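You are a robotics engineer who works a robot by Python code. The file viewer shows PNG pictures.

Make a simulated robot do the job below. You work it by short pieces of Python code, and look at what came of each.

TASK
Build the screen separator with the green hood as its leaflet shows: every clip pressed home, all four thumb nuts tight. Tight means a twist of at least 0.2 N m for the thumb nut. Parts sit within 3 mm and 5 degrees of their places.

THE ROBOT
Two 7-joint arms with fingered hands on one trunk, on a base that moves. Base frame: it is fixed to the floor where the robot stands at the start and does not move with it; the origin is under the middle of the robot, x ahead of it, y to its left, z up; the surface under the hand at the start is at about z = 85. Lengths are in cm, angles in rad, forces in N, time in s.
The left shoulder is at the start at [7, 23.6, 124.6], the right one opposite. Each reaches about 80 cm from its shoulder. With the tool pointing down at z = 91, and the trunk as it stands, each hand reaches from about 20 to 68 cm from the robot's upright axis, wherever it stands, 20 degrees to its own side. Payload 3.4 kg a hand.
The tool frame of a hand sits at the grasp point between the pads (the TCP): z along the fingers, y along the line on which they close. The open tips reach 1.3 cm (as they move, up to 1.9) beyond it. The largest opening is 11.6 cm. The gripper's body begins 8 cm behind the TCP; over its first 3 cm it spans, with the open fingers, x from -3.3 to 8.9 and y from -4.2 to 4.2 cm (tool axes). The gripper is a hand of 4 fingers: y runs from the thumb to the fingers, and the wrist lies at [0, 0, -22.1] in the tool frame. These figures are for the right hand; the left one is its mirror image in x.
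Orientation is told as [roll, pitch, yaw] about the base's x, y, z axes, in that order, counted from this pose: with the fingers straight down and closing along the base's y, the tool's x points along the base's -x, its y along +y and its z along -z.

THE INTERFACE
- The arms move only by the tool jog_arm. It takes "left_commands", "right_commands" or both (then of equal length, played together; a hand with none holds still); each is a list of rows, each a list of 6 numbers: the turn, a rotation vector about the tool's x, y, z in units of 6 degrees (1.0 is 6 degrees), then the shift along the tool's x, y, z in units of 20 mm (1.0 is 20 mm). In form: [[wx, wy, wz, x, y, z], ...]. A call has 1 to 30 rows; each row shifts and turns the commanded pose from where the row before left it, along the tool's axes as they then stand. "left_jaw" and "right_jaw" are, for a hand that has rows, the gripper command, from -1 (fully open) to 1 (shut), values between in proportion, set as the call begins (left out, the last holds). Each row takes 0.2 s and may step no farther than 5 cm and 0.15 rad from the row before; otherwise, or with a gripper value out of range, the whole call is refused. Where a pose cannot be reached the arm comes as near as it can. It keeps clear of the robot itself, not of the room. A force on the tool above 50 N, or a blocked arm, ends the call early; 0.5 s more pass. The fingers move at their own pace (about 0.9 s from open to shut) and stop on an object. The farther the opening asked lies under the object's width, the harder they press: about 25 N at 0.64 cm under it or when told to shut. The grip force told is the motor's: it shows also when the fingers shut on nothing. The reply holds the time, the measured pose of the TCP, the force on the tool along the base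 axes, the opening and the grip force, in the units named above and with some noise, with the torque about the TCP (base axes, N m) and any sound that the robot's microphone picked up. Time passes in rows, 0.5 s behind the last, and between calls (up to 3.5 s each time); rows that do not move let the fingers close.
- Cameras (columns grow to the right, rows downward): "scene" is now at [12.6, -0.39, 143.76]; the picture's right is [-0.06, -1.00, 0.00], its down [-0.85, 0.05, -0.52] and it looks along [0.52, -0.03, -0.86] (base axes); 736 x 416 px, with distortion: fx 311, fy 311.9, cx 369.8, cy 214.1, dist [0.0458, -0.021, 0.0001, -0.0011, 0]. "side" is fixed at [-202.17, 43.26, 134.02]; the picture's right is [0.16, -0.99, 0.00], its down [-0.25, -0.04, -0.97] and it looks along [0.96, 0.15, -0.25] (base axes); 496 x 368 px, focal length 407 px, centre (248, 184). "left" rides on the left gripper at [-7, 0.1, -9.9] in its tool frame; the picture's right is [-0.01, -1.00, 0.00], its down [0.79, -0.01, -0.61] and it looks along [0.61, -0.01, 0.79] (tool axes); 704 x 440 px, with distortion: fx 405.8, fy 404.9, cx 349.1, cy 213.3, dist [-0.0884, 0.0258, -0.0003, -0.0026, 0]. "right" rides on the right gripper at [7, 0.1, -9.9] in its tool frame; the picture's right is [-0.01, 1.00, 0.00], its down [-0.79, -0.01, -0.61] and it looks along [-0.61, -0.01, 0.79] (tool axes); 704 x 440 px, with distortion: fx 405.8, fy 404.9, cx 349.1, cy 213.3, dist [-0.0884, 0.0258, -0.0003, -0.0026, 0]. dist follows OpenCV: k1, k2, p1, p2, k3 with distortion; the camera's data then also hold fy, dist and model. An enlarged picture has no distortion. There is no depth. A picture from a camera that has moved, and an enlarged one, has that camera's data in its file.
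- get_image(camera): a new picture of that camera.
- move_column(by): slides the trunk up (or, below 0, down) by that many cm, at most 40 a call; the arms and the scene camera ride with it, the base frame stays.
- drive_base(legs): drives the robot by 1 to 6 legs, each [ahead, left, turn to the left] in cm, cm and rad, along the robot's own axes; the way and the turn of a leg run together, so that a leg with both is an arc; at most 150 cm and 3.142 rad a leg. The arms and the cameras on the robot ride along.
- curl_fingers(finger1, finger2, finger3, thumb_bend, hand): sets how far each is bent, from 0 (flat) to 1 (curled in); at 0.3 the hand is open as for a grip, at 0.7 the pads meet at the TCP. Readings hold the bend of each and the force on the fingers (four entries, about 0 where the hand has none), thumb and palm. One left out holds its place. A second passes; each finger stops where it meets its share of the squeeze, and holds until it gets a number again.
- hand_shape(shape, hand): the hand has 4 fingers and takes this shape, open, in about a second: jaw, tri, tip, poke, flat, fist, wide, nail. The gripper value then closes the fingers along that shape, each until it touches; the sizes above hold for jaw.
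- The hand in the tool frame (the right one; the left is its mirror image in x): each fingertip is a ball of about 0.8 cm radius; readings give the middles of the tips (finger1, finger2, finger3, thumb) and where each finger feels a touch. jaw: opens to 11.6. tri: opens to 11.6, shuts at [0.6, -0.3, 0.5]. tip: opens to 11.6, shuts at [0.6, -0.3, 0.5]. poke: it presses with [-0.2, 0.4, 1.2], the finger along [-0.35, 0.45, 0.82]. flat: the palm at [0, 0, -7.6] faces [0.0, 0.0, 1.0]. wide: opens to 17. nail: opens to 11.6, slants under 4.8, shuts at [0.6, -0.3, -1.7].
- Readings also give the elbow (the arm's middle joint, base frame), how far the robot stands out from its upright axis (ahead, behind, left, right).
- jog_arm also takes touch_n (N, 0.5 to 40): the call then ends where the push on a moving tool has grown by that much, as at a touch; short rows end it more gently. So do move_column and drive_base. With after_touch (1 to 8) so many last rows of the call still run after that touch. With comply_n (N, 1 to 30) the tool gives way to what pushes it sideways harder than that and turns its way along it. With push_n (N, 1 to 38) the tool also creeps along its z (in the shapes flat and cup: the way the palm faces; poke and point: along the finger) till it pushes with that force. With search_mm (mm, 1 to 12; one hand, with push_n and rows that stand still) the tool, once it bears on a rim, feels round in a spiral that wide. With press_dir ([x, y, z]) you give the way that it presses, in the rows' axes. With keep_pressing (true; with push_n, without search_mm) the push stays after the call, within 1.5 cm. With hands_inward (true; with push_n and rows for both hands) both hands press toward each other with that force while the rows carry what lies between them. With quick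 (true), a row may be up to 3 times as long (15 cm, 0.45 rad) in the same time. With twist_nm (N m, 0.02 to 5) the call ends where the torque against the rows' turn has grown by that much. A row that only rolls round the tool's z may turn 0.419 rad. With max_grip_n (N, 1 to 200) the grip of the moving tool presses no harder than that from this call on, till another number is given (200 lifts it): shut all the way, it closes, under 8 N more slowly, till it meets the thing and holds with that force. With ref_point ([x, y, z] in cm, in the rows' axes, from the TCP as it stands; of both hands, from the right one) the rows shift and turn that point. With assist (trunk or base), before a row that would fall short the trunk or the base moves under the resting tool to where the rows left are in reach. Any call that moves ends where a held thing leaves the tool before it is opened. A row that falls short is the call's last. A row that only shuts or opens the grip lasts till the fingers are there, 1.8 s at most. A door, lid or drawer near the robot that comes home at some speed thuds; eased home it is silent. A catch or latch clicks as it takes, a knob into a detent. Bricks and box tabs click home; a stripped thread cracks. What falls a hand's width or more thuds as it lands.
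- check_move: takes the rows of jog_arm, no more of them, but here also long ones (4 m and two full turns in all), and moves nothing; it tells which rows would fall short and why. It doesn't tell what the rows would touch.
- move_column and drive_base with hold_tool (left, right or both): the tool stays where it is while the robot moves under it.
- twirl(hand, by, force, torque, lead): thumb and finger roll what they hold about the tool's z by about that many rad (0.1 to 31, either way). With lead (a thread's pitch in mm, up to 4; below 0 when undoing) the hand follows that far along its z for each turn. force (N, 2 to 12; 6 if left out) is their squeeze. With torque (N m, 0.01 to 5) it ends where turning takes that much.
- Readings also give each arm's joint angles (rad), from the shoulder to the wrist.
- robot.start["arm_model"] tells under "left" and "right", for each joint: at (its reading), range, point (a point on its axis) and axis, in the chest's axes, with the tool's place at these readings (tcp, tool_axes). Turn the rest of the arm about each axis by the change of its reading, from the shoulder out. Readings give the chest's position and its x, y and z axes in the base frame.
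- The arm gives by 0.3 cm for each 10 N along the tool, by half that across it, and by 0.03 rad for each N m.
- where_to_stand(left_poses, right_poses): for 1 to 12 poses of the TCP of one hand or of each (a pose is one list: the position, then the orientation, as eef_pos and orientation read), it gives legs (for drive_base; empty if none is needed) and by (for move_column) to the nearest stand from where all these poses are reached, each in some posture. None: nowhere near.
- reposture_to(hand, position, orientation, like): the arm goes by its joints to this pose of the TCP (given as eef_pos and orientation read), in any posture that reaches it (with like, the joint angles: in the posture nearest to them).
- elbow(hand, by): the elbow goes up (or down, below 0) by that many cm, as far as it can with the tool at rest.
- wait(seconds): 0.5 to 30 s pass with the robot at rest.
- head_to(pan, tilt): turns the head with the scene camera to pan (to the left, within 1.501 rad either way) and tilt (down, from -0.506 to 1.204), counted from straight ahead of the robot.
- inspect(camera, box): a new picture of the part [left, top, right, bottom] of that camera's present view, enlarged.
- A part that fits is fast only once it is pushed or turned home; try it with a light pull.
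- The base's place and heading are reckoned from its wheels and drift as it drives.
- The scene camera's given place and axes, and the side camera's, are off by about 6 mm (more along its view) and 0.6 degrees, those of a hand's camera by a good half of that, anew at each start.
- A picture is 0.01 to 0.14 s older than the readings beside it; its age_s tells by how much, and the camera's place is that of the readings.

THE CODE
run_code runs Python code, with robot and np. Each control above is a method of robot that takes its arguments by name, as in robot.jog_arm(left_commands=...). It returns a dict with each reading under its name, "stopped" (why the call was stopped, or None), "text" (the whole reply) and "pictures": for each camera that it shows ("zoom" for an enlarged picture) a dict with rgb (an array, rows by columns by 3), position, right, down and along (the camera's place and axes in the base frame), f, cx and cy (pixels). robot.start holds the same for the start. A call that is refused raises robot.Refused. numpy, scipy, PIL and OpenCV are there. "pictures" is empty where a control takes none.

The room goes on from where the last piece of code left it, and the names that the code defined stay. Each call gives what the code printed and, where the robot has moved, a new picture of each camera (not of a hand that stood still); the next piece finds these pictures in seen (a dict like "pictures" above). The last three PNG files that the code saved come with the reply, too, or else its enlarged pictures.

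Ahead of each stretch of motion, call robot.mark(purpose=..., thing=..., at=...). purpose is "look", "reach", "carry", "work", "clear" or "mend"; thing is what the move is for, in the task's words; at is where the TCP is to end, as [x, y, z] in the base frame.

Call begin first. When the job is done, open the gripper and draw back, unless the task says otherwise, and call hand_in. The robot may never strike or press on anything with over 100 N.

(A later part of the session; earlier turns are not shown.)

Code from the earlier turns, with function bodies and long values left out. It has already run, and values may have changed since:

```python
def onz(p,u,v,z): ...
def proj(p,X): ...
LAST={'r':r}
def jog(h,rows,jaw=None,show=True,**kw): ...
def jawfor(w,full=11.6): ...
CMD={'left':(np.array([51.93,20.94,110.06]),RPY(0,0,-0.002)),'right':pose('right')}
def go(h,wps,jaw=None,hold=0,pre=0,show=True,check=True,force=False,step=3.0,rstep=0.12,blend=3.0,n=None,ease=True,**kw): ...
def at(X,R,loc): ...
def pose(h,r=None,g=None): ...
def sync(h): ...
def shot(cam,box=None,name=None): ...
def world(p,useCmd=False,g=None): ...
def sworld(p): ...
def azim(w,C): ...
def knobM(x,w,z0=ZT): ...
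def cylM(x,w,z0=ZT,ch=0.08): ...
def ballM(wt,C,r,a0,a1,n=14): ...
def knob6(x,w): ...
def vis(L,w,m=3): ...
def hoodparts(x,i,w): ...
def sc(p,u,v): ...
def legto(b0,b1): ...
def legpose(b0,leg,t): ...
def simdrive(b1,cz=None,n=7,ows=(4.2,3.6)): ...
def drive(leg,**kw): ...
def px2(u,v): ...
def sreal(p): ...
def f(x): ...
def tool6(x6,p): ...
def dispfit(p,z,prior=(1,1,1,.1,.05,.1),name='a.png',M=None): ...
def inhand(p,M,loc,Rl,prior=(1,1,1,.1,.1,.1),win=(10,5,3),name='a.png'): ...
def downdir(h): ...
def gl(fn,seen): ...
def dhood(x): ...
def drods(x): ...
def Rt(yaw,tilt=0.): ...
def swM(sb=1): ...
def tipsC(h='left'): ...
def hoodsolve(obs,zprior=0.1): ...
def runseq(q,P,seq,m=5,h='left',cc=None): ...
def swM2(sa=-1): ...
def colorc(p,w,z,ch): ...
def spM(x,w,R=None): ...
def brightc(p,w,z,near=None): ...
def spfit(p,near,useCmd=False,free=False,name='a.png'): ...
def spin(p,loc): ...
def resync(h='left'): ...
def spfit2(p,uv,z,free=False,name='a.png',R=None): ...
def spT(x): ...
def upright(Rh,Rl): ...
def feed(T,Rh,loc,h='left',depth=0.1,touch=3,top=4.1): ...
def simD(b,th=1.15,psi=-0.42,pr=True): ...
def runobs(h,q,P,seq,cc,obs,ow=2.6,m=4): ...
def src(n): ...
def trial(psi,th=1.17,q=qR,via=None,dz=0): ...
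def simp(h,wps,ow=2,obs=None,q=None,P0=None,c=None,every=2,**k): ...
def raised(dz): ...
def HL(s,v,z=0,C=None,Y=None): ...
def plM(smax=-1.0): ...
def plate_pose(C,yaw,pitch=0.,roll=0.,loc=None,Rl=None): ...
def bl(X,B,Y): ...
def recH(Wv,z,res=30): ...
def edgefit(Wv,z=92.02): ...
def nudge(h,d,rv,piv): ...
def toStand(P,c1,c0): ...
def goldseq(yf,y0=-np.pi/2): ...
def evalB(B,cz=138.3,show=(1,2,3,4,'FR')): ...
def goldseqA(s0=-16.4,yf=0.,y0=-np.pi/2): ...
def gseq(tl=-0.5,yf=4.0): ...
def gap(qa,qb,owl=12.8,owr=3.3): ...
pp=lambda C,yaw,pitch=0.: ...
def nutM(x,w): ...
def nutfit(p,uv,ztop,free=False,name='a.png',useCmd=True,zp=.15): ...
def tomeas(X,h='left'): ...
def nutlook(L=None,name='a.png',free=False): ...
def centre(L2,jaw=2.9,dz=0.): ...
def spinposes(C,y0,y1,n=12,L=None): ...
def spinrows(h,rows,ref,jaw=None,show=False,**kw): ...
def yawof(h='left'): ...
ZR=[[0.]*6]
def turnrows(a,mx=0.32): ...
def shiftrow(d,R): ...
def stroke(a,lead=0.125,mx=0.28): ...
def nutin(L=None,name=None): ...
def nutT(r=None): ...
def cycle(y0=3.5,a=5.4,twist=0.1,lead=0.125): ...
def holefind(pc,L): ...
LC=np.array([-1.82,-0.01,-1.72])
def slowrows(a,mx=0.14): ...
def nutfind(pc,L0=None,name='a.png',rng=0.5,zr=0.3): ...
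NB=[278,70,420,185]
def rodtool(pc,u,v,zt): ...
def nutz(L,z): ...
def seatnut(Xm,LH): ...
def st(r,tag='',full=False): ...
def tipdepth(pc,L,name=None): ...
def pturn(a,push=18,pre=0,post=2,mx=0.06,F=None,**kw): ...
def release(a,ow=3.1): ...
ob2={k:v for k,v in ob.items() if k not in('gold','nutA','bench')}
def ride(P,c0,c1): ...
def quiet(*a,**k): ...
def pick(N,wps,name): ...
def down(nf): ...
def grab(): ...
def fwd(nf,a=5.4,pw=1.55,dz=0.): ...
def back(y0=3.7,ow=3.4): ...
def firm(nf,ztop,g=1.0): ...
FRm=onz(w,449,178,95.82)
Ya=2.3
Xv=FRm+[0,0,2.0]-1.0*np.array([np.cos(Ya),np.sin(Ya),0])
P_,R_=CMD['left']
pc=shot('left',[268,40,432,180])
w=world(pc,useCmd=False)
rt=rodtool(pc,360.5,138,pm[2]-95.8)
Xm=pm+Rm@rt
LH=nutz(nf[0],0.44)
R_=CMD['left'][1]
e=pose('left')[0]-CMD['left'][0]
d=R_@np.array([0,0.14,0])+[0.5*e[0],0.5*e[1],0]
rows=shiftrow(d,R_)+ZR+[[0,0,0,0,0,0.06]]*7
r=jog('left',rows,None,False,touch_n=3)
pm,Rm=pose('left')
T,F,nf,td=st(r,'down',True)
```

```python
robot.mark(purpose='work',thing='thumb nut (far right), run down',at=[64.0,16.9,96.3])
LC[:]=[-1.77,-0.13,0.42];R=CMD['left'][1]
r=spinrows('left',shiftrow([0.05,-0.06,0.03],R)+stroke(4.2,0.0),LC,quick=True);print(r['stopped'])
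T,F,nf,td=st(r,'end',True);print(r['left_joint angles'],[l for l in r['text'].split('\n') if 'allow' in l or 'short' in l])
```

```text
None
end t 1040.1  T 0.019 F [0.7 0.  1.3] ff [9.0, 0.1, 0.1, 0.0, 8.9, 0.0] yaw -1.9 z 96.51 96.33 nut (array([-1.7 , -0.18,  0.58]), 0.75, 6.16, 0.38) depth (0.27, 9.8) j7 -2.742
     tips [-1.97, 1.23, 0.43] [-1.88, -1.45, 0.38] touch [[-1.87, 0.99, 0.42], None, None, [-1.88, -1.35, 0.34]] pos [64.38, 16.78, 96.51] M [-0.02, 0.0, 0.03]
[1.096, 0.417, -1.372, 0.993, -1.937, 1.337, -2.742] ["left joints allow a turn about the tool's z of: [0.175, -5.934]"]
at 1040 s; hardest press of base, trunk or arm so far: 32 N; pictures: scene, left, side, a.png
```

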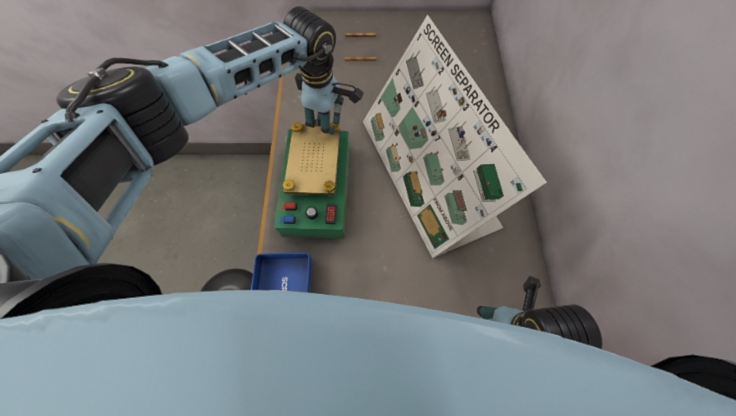

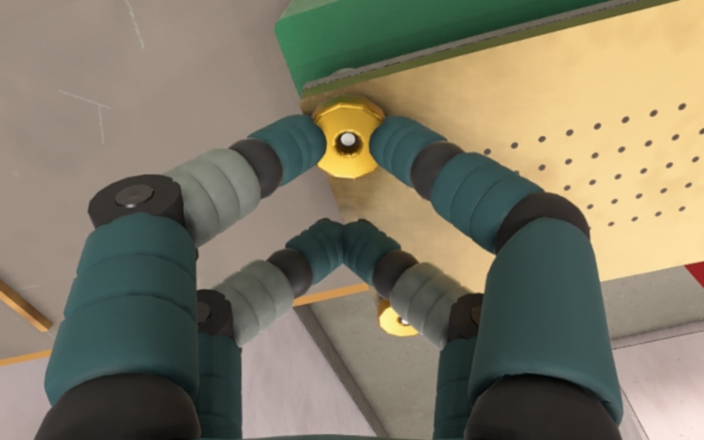

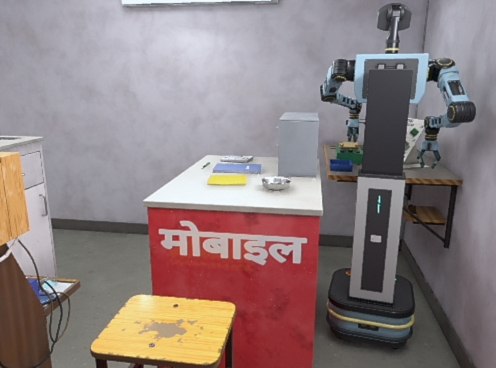

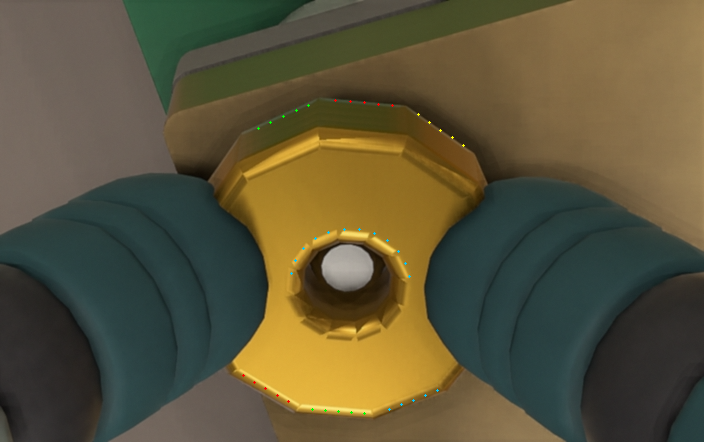

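```python
LC[:]=[-1.83,-0.05,0.45]
r=spinrows('left',ZR*2+turnrows(-(3.85+1.9),0.38),LC,jaw=jawfor(3.4),quick=True,max_grip_n=10);assert not r['stopped']
T,F,nf,td=st(r,'open');print(r['left_joint angles'],r['left_orientation']);assert nf[2]>5
LC[:]=[-1.85,0.0,0.45]
T,F,nf,td=fwd(nf,5.85,pw=1.5);assert np.abs(F).max()<7
T,F,nf,td=back(3.85)
```

```text
open t 1045.4  T 0.003 F [ 0.2 -0.3  1.2] ff [0.0, 0.0, 0.1, 0.0, 0.0, 0.0] yaw -2.43 z 96.39 96.33 nut (array([-1.87, -0.21,  0.36]), 0.92, 6.19, 0.4) depth (0.3, 9.5) j7 2.791
[0.824, 0.195, -0.644, 0.909, -2.56, 1.56, 2.791] [0.003, -0.002, -2.438]
end t 1050.8  T 0.046 F [-0.1  0.6 -0.6] ff [8.0, 0.0, 0.1, 0.0, 8.2, 0.0] yaw -2.0 z 96.31 96.33 nut (array([-1.72,  0.02,  0.54]), 0.88, 6.09, -0.01) depth (0.14, 11.0) j7 -2.843
open t 1055.6  T -0.003 F [1.  0.6 1.1] ff [0.0, 0.0, 0.0, 0.0, 0.0, 0.1] yaw -2.43 z 96.39 96.33 nut (array([-1.8, -0.1,  0.4]), 0.69, 6.2, 0.02) depth (0.2, 11.1) j7 2.794
at 1056 s; hardest press of base, trunk or arm so far: 32 N; pictures: scene, left, side, a.png
```

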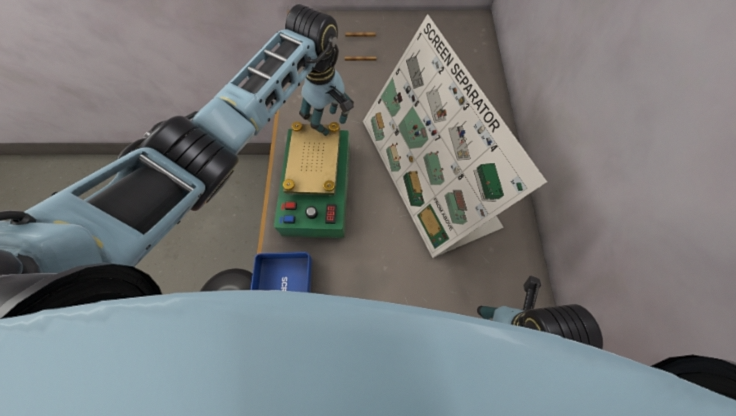

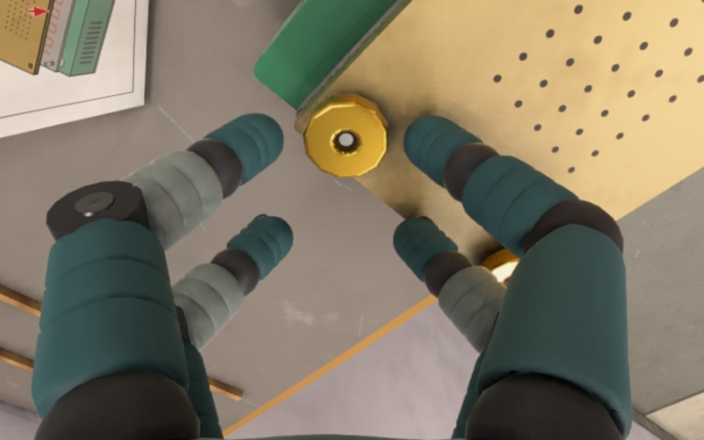

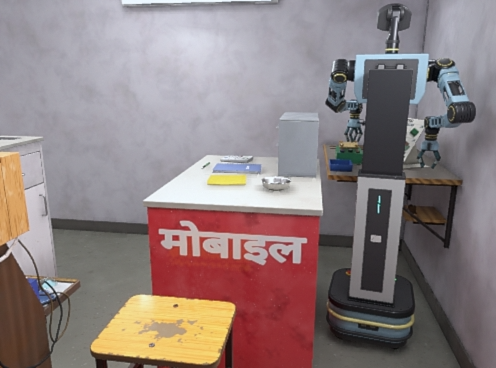

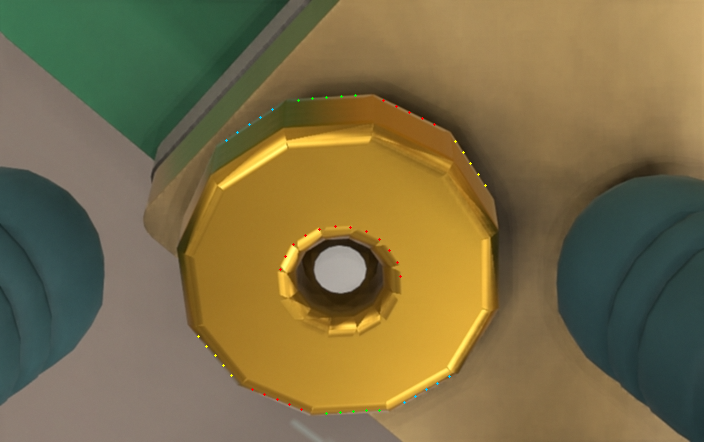

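```python
T,F,nf,td=fwd(nf,5.85,pw=1.5);assert np.abs(F).max()<7
T,F,nf,td=back(3.85);assert nf[2]>5
T,F,nf,td=fwd(nf,5.85,pw=1.45,dz=0.03);assert np.abs(F).max()<8
T,F,nf,td=back(3.85)
```

```text
end t 1062.0  T -0.006 F [ 3.5 -0.9 -0.7] ff [11.0, 0.1, 0.1, 0.1, 7.9, 0.0] yaw -2.0 z 96.31 96.33 nut (array([-1.74,  0.  ,  0.61]), 0.81, 6.1, 0.23) depth (0.06, 11.5) j7 -2.85
open t 1067.1  T 0.018 F [-1.5  0.  -0.3] ff [0.1, 0.1, 0.1, 0.0, 0.0, 0.1] yaw -2.43 z 96.11 96.33 nut (array([-1.81,  0.01,  0.4 ]), 0.5, 6.22, 0.24) depth (0.11, 10.8) j7 2.796
end t 1073.2  T 0.018 F [ 0.2 -1.1  0.7] ff [5.8, 0.1, 0.1, 0.0, 5.1, 0.1] yaw -2.0 z 96.3 96.3 nut (array([-1.79,  0.  ,  0.65]), 0.75, 6.1, 0.46) depth (-0.03, 11.5) j7 -2.848
open t 1078.1  T -0.019 F [-0.1 -0.7  0.1] ff [0.0, 0.0, 0.0, 0.1, 0.1, 0.0] yaw -2.43 z 96.29 96.3 nut (array([-1.79,  0.02,  0.57]), 0.84, 6.12, 0.48) depth (0.02, 10.4) j7 2.808
at 1078 s; hardest press of base, trunk or arm so far: 32 N; pictures: scene, side, a.png
```

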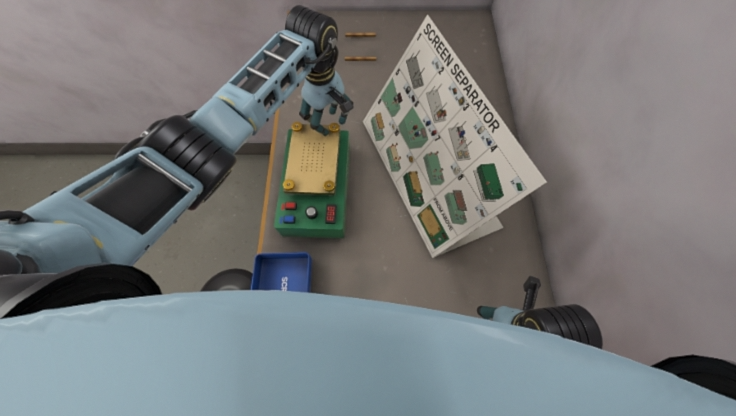

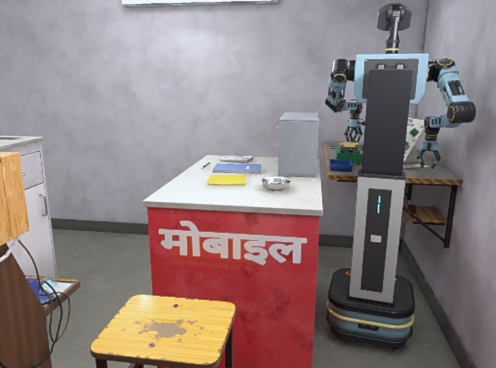

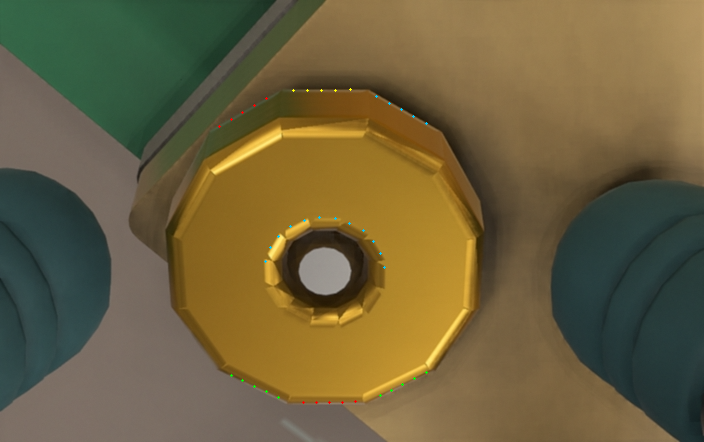

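```python
T,F,nf,td=fwd(nf,4.6,pw=1.4);assert np.abs(F).max()<8
ZOFF=-0.12
T,F,nf,td=release(1.85,3.0);assert nf[2]>5
robot.mark(purpose='work',thing='thumb nut (far right), tighten',at=[62.3,16.6,96.5])
T,F,nf,td=firm(nf,95.66)
```

```text
end t 1083.4  T -0.016 F [-0.2 -0.1  7.7] ff [4.6, 0.0, 0.0, 0.0, 5.6, 0.0] yaw -0.75 z 96.63 96.3 nut (array([-1.71, -0.01,  0.89]), 1.05, 5.91, 0.01) depth (-0.05, 8.9) j7 -1.543
open t 1087.1  T -0.024 F [ 0.3  1.  -0.1] ff [0.0, 0.0, 0.0, 0.1, 0.0, 0.0] yaw 1.1 z 96.37 96.45 nut (array([-1.84, -0.05,  0.65]), 0.25, 5.41, -0.02) depth (-0.06, 7.3) j7 0.281
shift [ 0.03 -0.05 -0.01]
firm t 1089.4  T -0.013 F [-1.2  0.3  0.7] ff [4.0, 0.0, 0.0, 0.0, 3.2, 0.1] yaw 1.1 z 96.59 96.46 nut (array([-1.82, -0.03,  0.79]), 0.3, 5.35, -0.02) depth (-0.05, 7.4) j7 0.279
     tips [-1.82, 1.65, 0.44] [-1.96, -1.68, 0.41] touch [[-1.78, 1.14, 0.64], None, None, [-1.99, -1.18, 0.7]] pos [62.81, 13.43, 96.59] M [0.02, 0.02, 0.01]
at 1090 s; hardest press of base, trunk or arm so far: 32 N; pictures: scene, left, side, a.png
```

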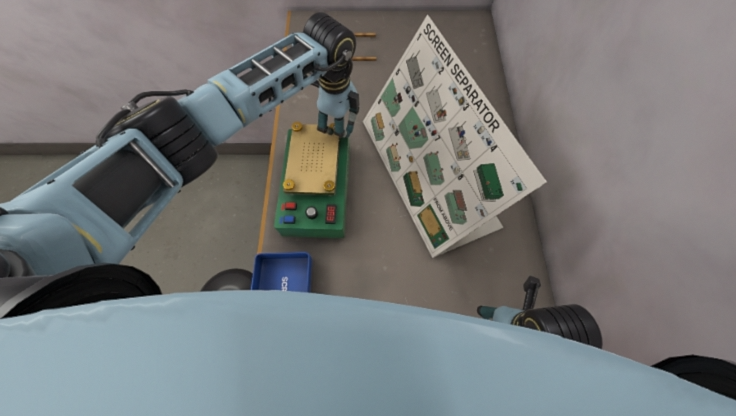

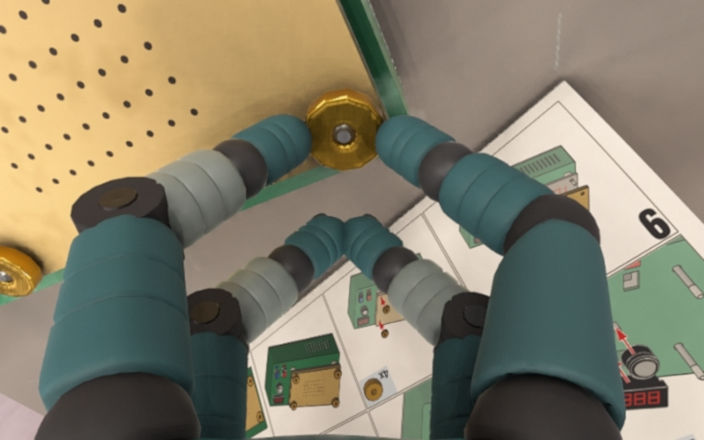

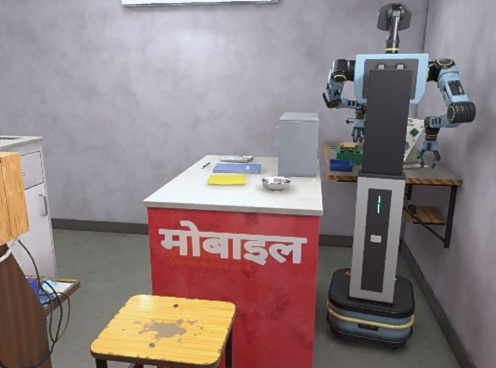

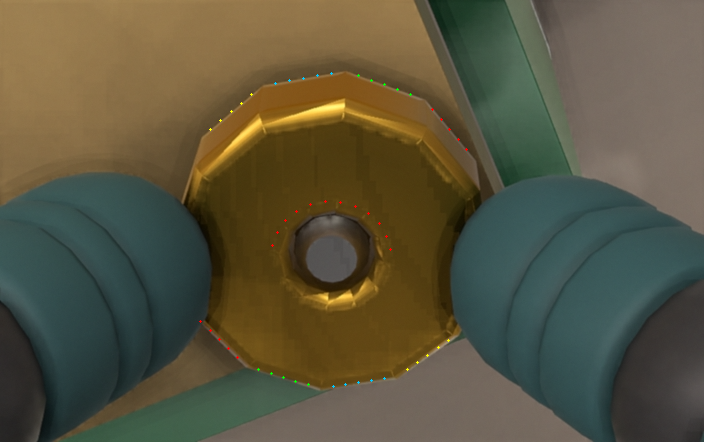

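```python
r=spinrows('left',ZR*3,LC,jaw=1)
T,F,nf,td=st(r,'firm',True);LC[:]=nutz(nf[0],0.85)
if min(r['left_finger forces'][0],r['left_finger forces'][4])>15 and np.hypot(F[0],F[1])<5 and abs(LC[0]+1.87)<0.17:
    r=pturn(2.0,17,pre=1,post=0,mx=0.1,F=F*0.7,twist_nm=0.27)
    T,F,nf,td=st(r,'turn',True);print(r['stopped'])
```

```text
firm t 1090.5  T -0.004 F [-1.1  0.8  1. ] ff [4.0, 0.0, 0.0, 0.1, 3.1, 0.0] yaw 1.1 z 96.59 96.46 nut (array([-1.82, -0.03,  0.78]), 0.37, 5.36, -0.02) depth (-0.05, 7.5) j7 0.279
     tips [-1.82, 1.65, 0.44] [-1.96, -1.68, 0.41] touch [[-1.86, 1.25, 0.66], None, None, [-1.97, -1.15, 0.73]] pos [62.81, 13.42, 96.59] M [0.04, -0.01, 0.02]
at 1091 s; hardest press of base, trunk or arm so far: 32 N; pictures: scene, side, a.png
```

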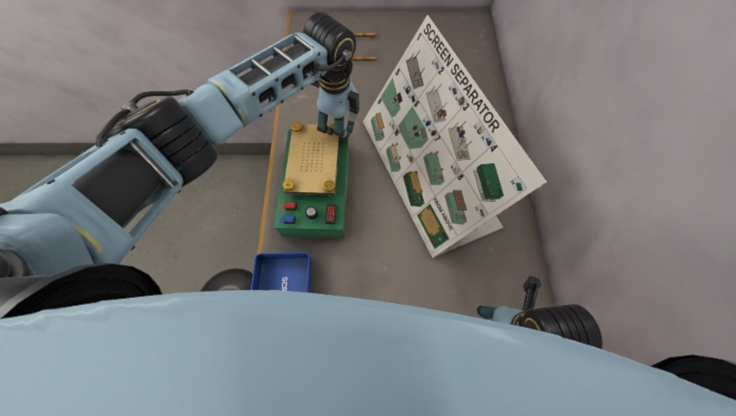

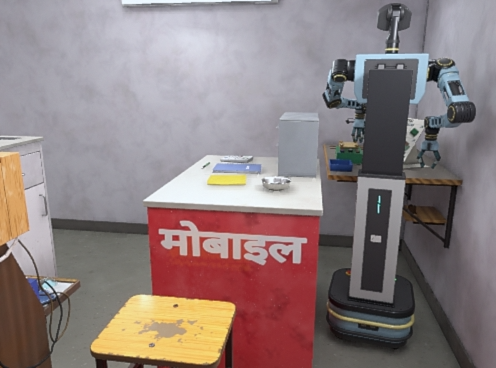

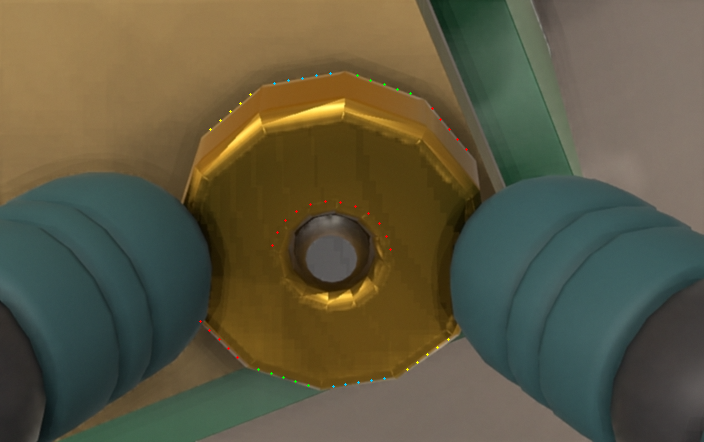

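```python
r=jog('left',ZR*5,1,False,push_n=12);sync('left')
T,F,nf,td=st(r,'firm',True);LC[:]=nutz(nf[0],0.85)
if min(r['left_finger forces'][0],r['left_finger forces'][4])>15 and np.hypot(F[0],F[1])<6 and abs(LC[0]+1.87)<0.17:
    r=pturn(2.0,17,pre=0,post=0,mx=0.1,F=F*0.7,twist_nm=0.27)
    T,F,nf,td=st(r,'turn',True);print(r['stopped'])
```

```text
firm t 1094.2  T 0.033 F [-1.   0.2  1.3] ff [8.6, 0.1, 0.0, 0.0, 6.3, 0.0] yaw 1.1 z 95.98 95.78 nut (array([-1.85, -0.05,  0.28]), 0.56, 5.27, 0.2) depth (-0.04, 7.4) j7 0.274
     tips [-1.8, 1.36, 0.28] [-1.89, -1.4, 0.26] touch [[-1.75, 1.06, 0.39], None, None, [-1.95, -1.15, 0.29]] pos [62.8, 13.41, 95.98] M [0.07, 0.01, 0.05]
at 1095 s; hardest press of base, trunk or arm so far: 32 N; pictures: scene, left, side, a.png
```

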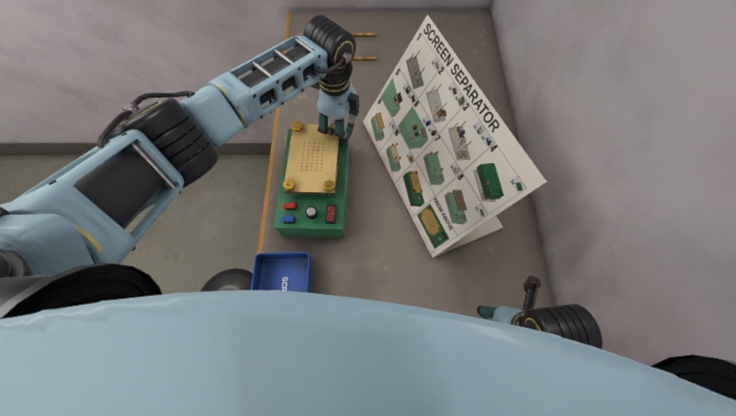

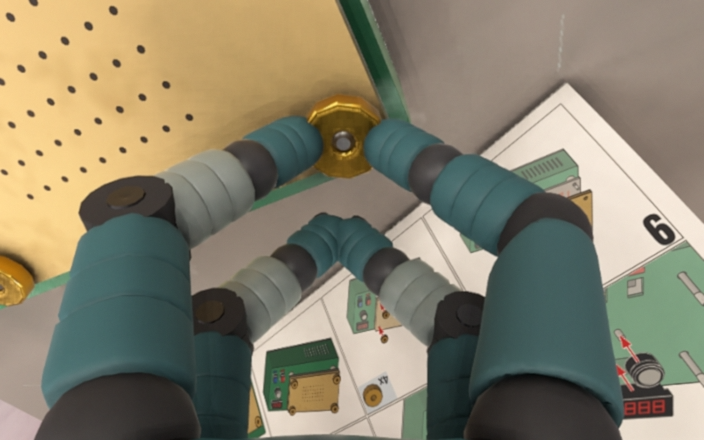

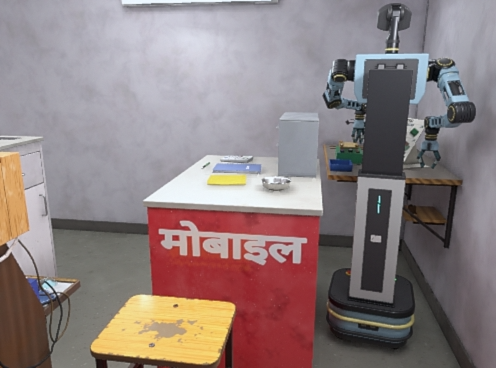

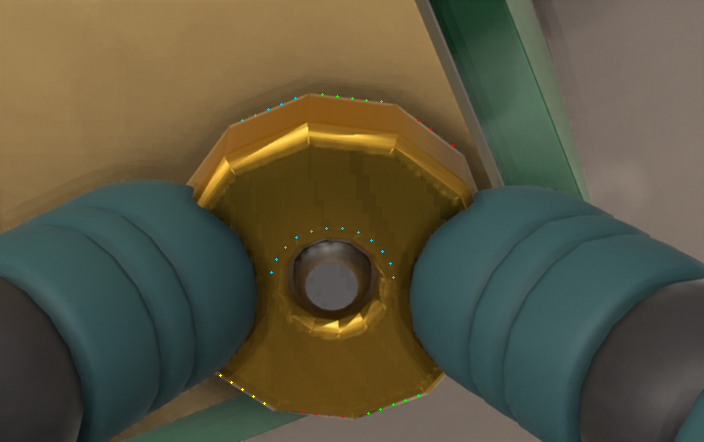

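```python
ZOFF=-0.03
T,F,nf,td=release(0,3.0);assert nf[2]>5
T,F,nf,td=firm(nf,95.68)
```

```text
open t 1095.9  T 0.027 F [0.  0.3 0. ] ff [0.0, 0.0, 0.0, 0.0, 0.0, 0.0] yaw 1.1 z 96.68 96.53 nut (array([-1.73, -0.02,  0.92]), 0.21, 5.43, 0.19) depth (-0.05, 8.0) j7 0.279
shift [ 0.14 -0.02  0.16]
firm t 1098.0  T 0.024 F [-0.1 -0.6  5.4] ff [25.1, 0.1, 0.1, 0.1, 25.4, 0.0] yaw 1.1 z 96.6 96.38 nut (array([-1.94,  0.02,  0.91]), 0.26, 4.81, 0.19) depth (-0.05, 7.4) j7 0.283
     tips [-1.94, 1.05, 0.21] [-1.95, -1.1, 0.24] touch [[-1.9, 1.18, 0.98], None, None, [-1.91, -1.11, 1.0]] pos [62.83, 13.34, 96.6] M [0.12, -0.01, 0.02]
at 1098 s; hardest press of base, trunk or arm so far: 32 N; pictures: scene, left, side, a.png
```

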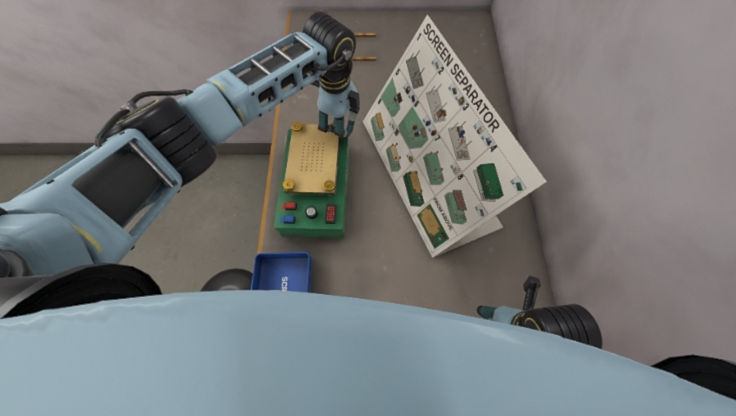

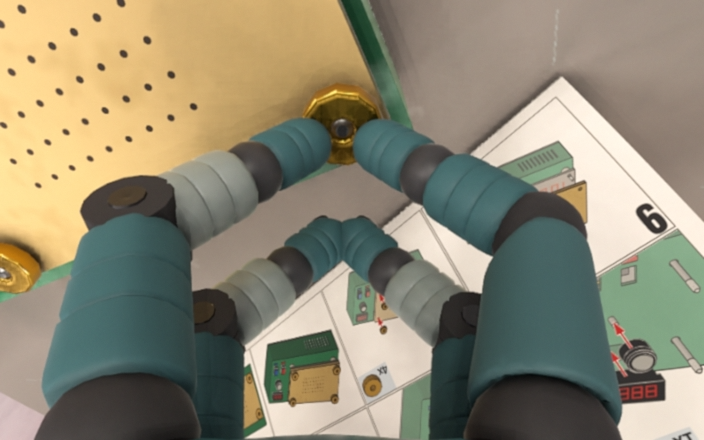

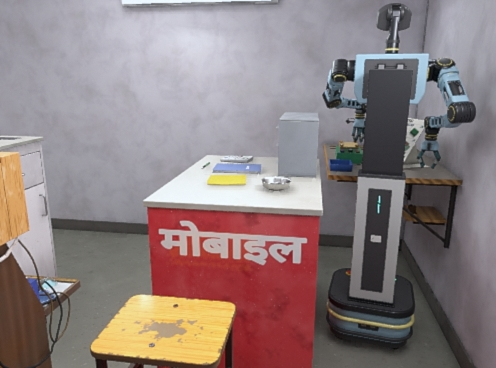

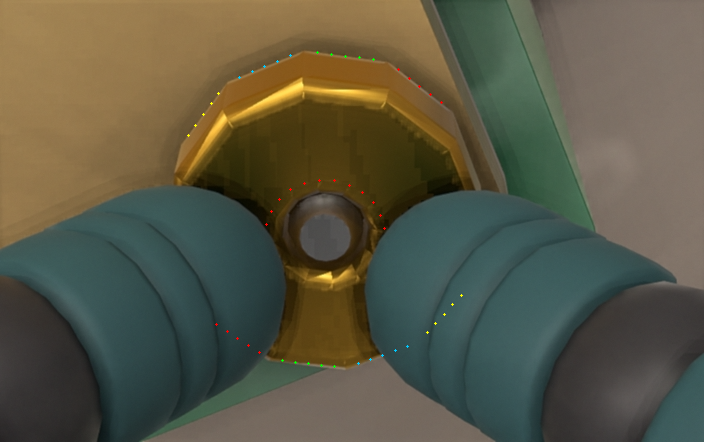

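```python
r=pturn(2.6,17,pre=1,post=0,mx=0.1,twist_nm=0.25)
T,F,nf,td=st(r,'turn',True);print(r['stopped'])
```

```text
turn t 1105.1 stopped in row 26 (left hand): the torque grew by the amount asked; the commanded pose is  T 0.143 F [-4.3  1.1  3.4] ff [22.5, 0.0, 0.0, 0.1, 27.2, 0.0] yaw -1.24 z 96.58 96.46 nut (array([-1.87, -0.01,  1.07]), 0.76, 5.34, -0.04) depth (-0.08, 10.3) j7 -2.033
     tips [-1.94, 1.05, 0.21] [-1.95, -1.1, 0.24] touch [[-2.14, 1.14, 1.02], None, None, [-1.73, -1.18, 0.99]] pos [63.0, 17.04, 96.58] M [-0.03, 0.04, 0.07]
stopped in row 26 (left hand): the torque grew by the amount asked; the commanded pose is now the measured one
at 1105 s; hardest press of base, trunk or arm so far: 32 N; pictures: scene, left, side, a.png
```

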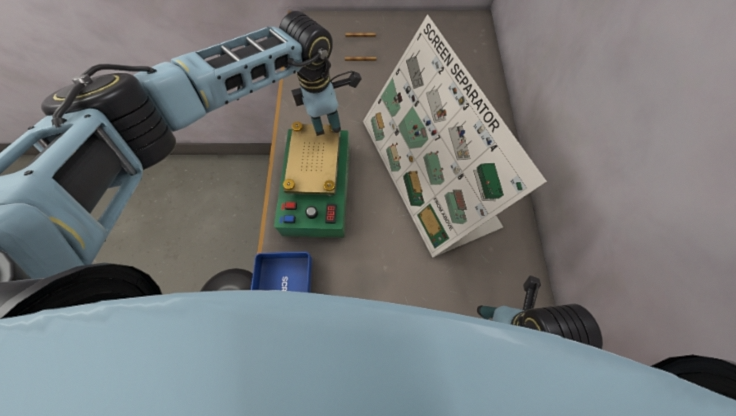

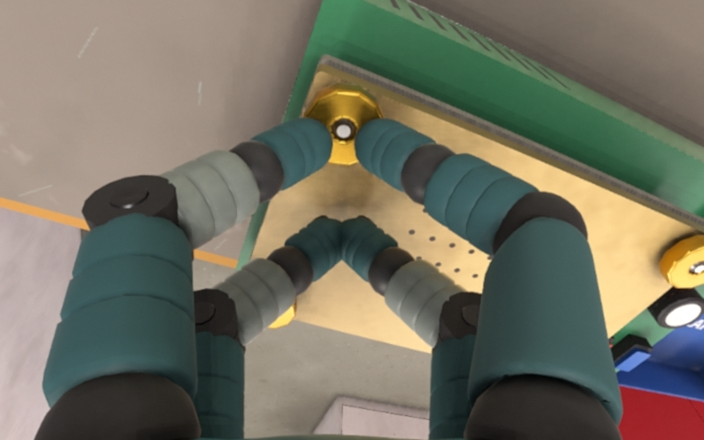

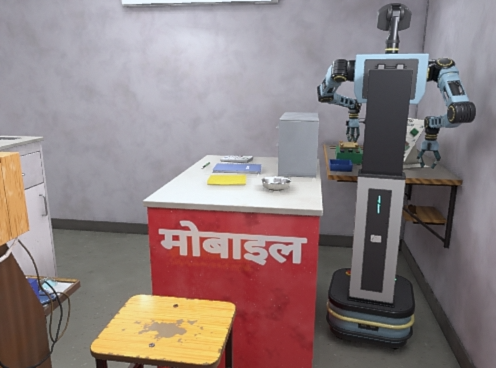

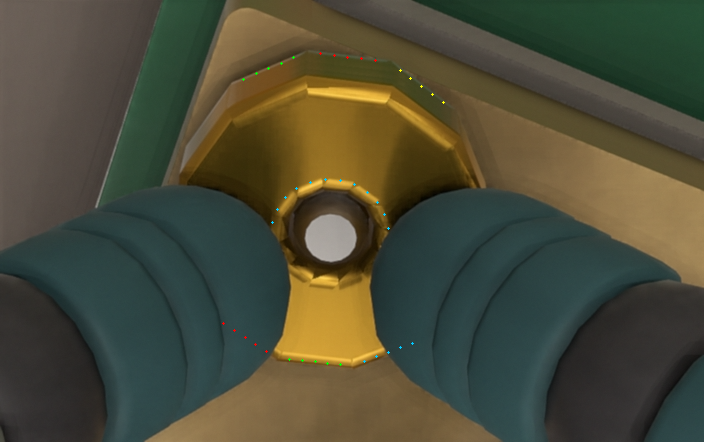

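```python
r=pturn(0.42,18,pre=2,post=0,mx=0.07,F=F*0.6)
T,F,nf,td=st(r,'turn',True);print(r['stopped'])
```

```text
turn t 1107.5  T 0.396 F [-2.   4.6 18.9] ff [33.0, 0.0, 0.1, 0.0, 36.2, 0.0] yaw -1.66 z 96.45 95.76 nut (array([-1.89, -0.02,  1.2 ]), 0.55, 5.23, 0.13) depth (-0.12, 10.4) j7 -2.484
     tips [-1.94, 1.05, 0.21] [-1.98, -1.1, 0.23] touch [[-2.22, 1.14, 1.1], None, None, [-1.78, -1.2, 1.04]] pos [63.91, 17.25, 96.45] M [-0.25, 0.15, 0.35]
None
at 1108 s; hardest press of base, trunk or arm so far: 32 N; pictures: scene, left, side, a.png
```

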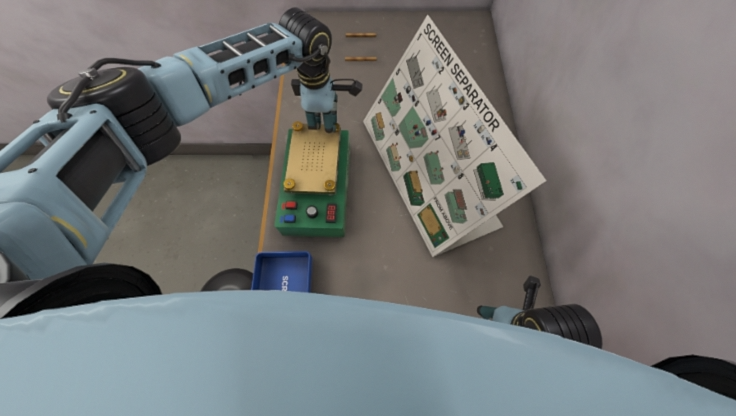

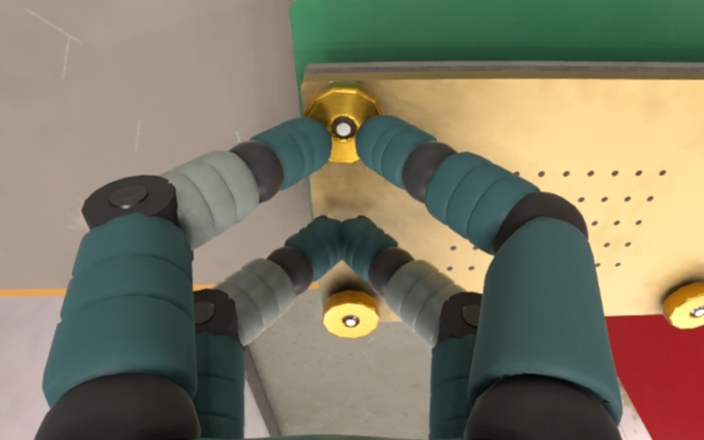

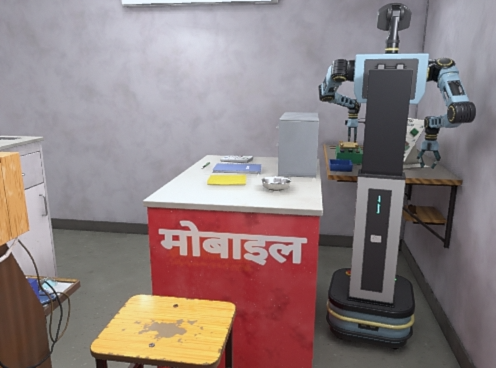

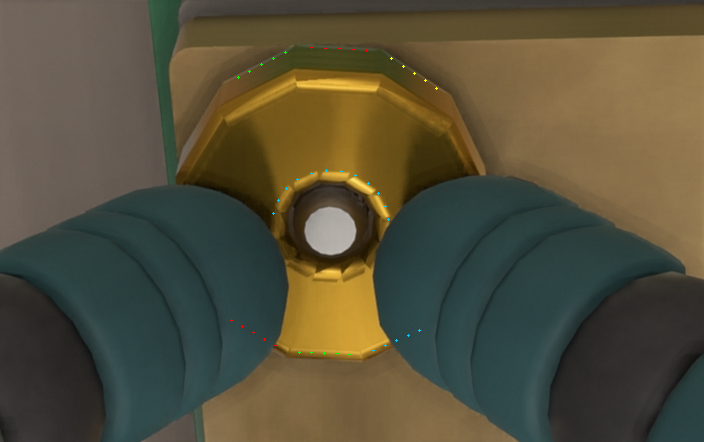

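```python
robot.mark(purpose='clear',thing='thumb nut (far right)',at=[63.5,17.0,97.0])
ZOFF=0.3
T,F,nf,td=release(0,3.3)
ps=shot('scene',[275,160,345,205],'b.png');ws=sworld(ps);print(proj(ws,[[47.9,15.75,95.78],[48.3,24.6,95.78]]))
```

```text
open t 1108.6  T 0.015 F [-0.8 -0.1  0.1] ff [0.0, 0.1, 0.1, 0.0, 0.0, 0.0] yaw -1.66 z 96.82 96.86 nut (array([-1.76, -0.  ,  1.23]), 0.81, 5.82, 0.19) depth (-0.07, 11.4) j7 -2.468
[[539.29 235.39]
 [164.3  222.23]]
at 1109 s; hardest press of base, trunk or arm so far: 32 N; pictures: scene, left, side, a.png, b.png
```

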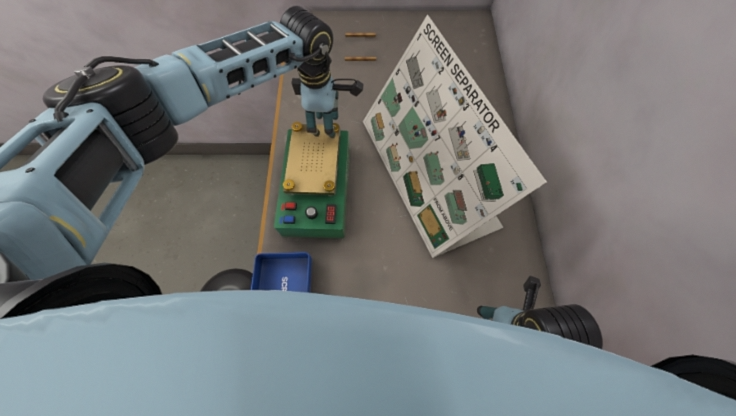

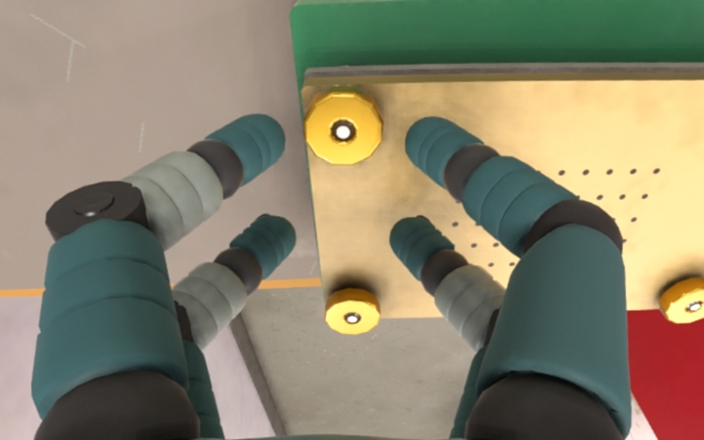

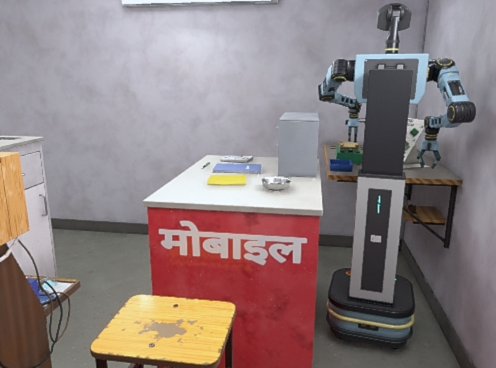

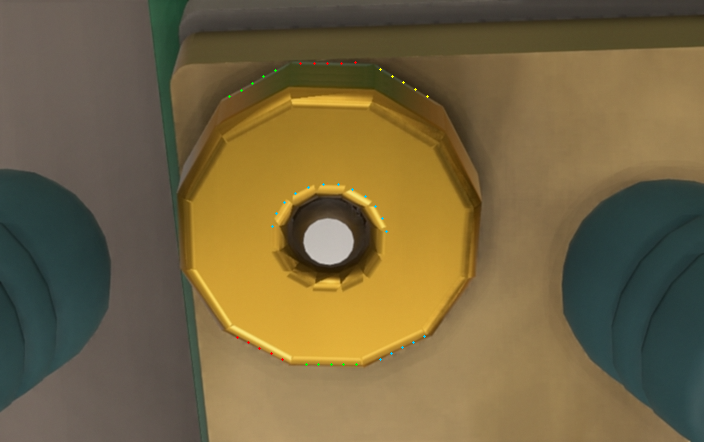

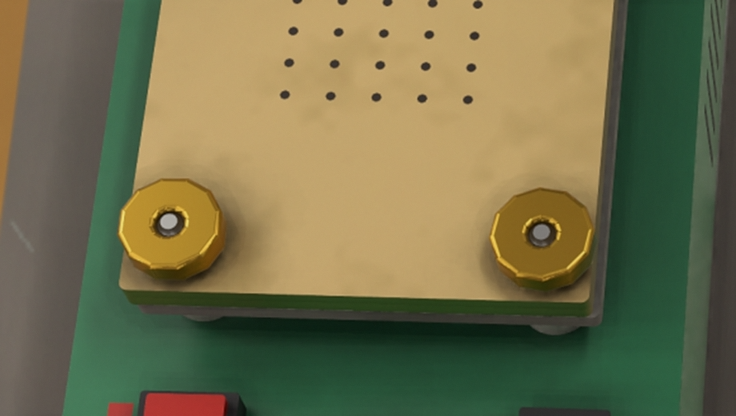

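```python
NRW=onz(ws,541,234,95.78);print(NRW);Rn=Rt(-0.17);LB_=np.array([-1.85,0,0.7])
p0,Rc0=CMD['left']
wps=[(p0+[-0.5,0,1.6],Rc0),at(NRW+[0,0,1.9],Rn,LB_),at(NRW+[0,0,1.0],Rn,LB_)]
robot.mark(purpose='reach',thing='thumb nut (near right), check that it is still tight',at=[float(v) for v in at(NRW,Rn,LB_)[0]])
q,P=simp('left',wps,ow=3.3,obs=ob2,every=3,blend=1.0)
r=go('left',wps,hold=1,show=False,blend=1.0)
P_,R_=CMD['left'];pc=shot('left',NB);nf=nutfind(pc,L0=R_.T@(NRW-P_),rng=0.7);print(r['stopped'],nf,tipdepth(pc,nf[0]),r['left_eef_pos'])
```

```text
[47.93 15.71 95.78]
0 [63.2 17.1 98.1] [ 1.12  0.48 -1.38  1.09 -1.91  1.36 -2.45] el [ 40.  36. 127.] [22.   9.6 36.4] lim 0.55 rods:1.5tip
3 [59.2 16.9 98.4] [ 1.06  0.59 -1.37  1.35 -1.96  1.39 -1.97] el [ 39.  39. 127.] [21.  10.6 36.6] lim 0.62 rods:1.9tip
6 [55.2 16.6 98.4] [ 1.    0.66 -1.35  1.56 -2.01  1.42 -1.5 ] el [ 38.  41. 126.] [20.  11.2 36.5] lim 0.59 rods:3.6tip
9 [51.2 16.4 98.4] [ 0.93  0.72 -1.33  1.73 -2.06  1.45 -1.05] el [ 36.  43. 125.] [18.9 11.6 36.2] lim 0.55 rods:1.1tip
12 [47.2 16.1 98.4] [ 0.86  0.76 -1.31  1.89 -2.12  1.49 -0.6 ] el [ 35.  44. 124.] [16.9 11.9 35.7] lim 0.52 rods:1.6tip knob:3.8tip
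14 [46.1 16.  97.5] [ 0.82  0.76 -1.31  1.9  -2.16  1.48 -0.49] el [ 34.  44. 124.] [16.2 11.9 35.4] lim 0.53 hood:4.2tip rods:1.1tip knob:2.6tip
None (array([-1.74, -0.01,  1.76]), 0.5, 6.27, 0.06) (-0.03, 7.8) [46.59, 16.14, 97.65]
at 1112 s; hardest press of base, trunk or arm so far: 32 N; pictures: scene, left, side, a.png
```

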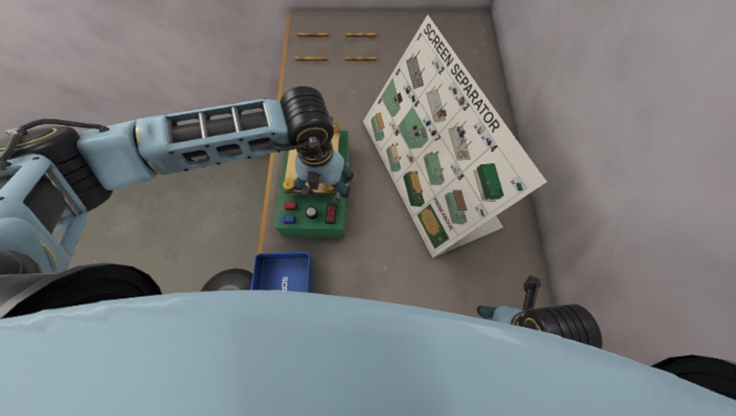

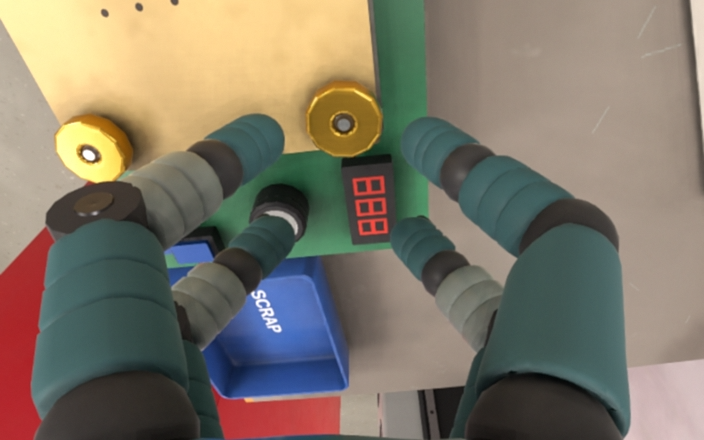

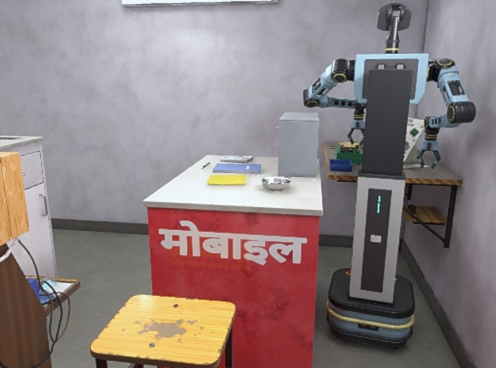

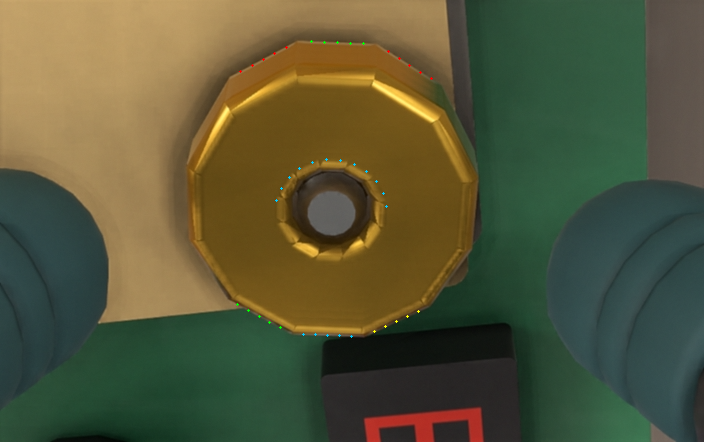

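```python
robot.mark(purpose='work',thing='thumb nut (near right), check that it is still tight',at=[46.1,16.3,96.6])
R=CMD['left'][1];d=nutz(nf[0],1.8)-np.array([-1.85,0,0.75]);print(d)
r=spinrows('left',shiftrow(R@d/2,R)*2,LC,jaw=jawfor(3.0));LC[:]=[-1.85,0,0.7]
T,F,nf,td=st(r,'open')
T,F,nf,td=firm(nf,95.8)
if min(LAST['r']['left_finger forces'][0],LAST['r']['left_finger forces'][4])>15 and np.hypot(F[0],F[1])<5:
    r=pturn(0.18,18,pre=2,post=0,mx=0.06)
    T,F,nf,td=st(r,'turn',True);print(r['stopped'])
```

```text
[ 0.13 -0.01  1.05]
open t 1113.0  T 0.015 F [-0.5 -0.2  0.7] ff [0.0, 0.0, 0.0, 0.1, 0.1, 0.0] yaw -0.17 z 96.49 96.43 nut (array([-1.98,  0.12,  0.68]), 0.43, 6.2, 0.07) depth (-0.03, 7.7) j7 -0.478
shift [-0.13  0.12 -0.01]
firm t 1115.1  T 0.106 F [-0.5  0.3  5.9] ff [23.2, 0.0, 0.0, 0.1, 19.3, 0.1] yaw -0.17 z 96.75 96.44 nut (array([-1.79, -0.08,  0.91]), 0.5, 5.62, 0.05) depth (-0.04, 7.0) j7 -0.48
     tips [-1.86, 1.08, 0.3] [-1.81, -1.18, 0.32] touch [[-2.09, 1.13, 1.02], None, None, [-1.55, -1.24, 1.05]] pos [46.48, 16.22, 96.75] M [0.04, -0.12, 0.11]
turn t 1116.6  T 0.249 F [-1.3  1.2 18.3] ff [36.2, 0.1, 0.0, 0.0, 26.5, 0.0] yaw -0.35 z 96.71 95.9 nut (array([-1.78, -0.05,  0.95]), 0.91, 5.62, 0.39) depth (-0.05, 7.2) j7 -0.654
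     tips [-1.91, 1.05, 0.14] [-1.8, -1.09, 0.38] touch [[-2.13, 1.08, 1.08], None, None, [-1.49, -1.17, 1.08]] pos [46.51, 16.5, 96.71] M [-0.06, -0.31, 0.26]
None
at 1117 s; hardest press of base, trunk or arm so far: 32 N; pictures: scene, left, side, a.png
```

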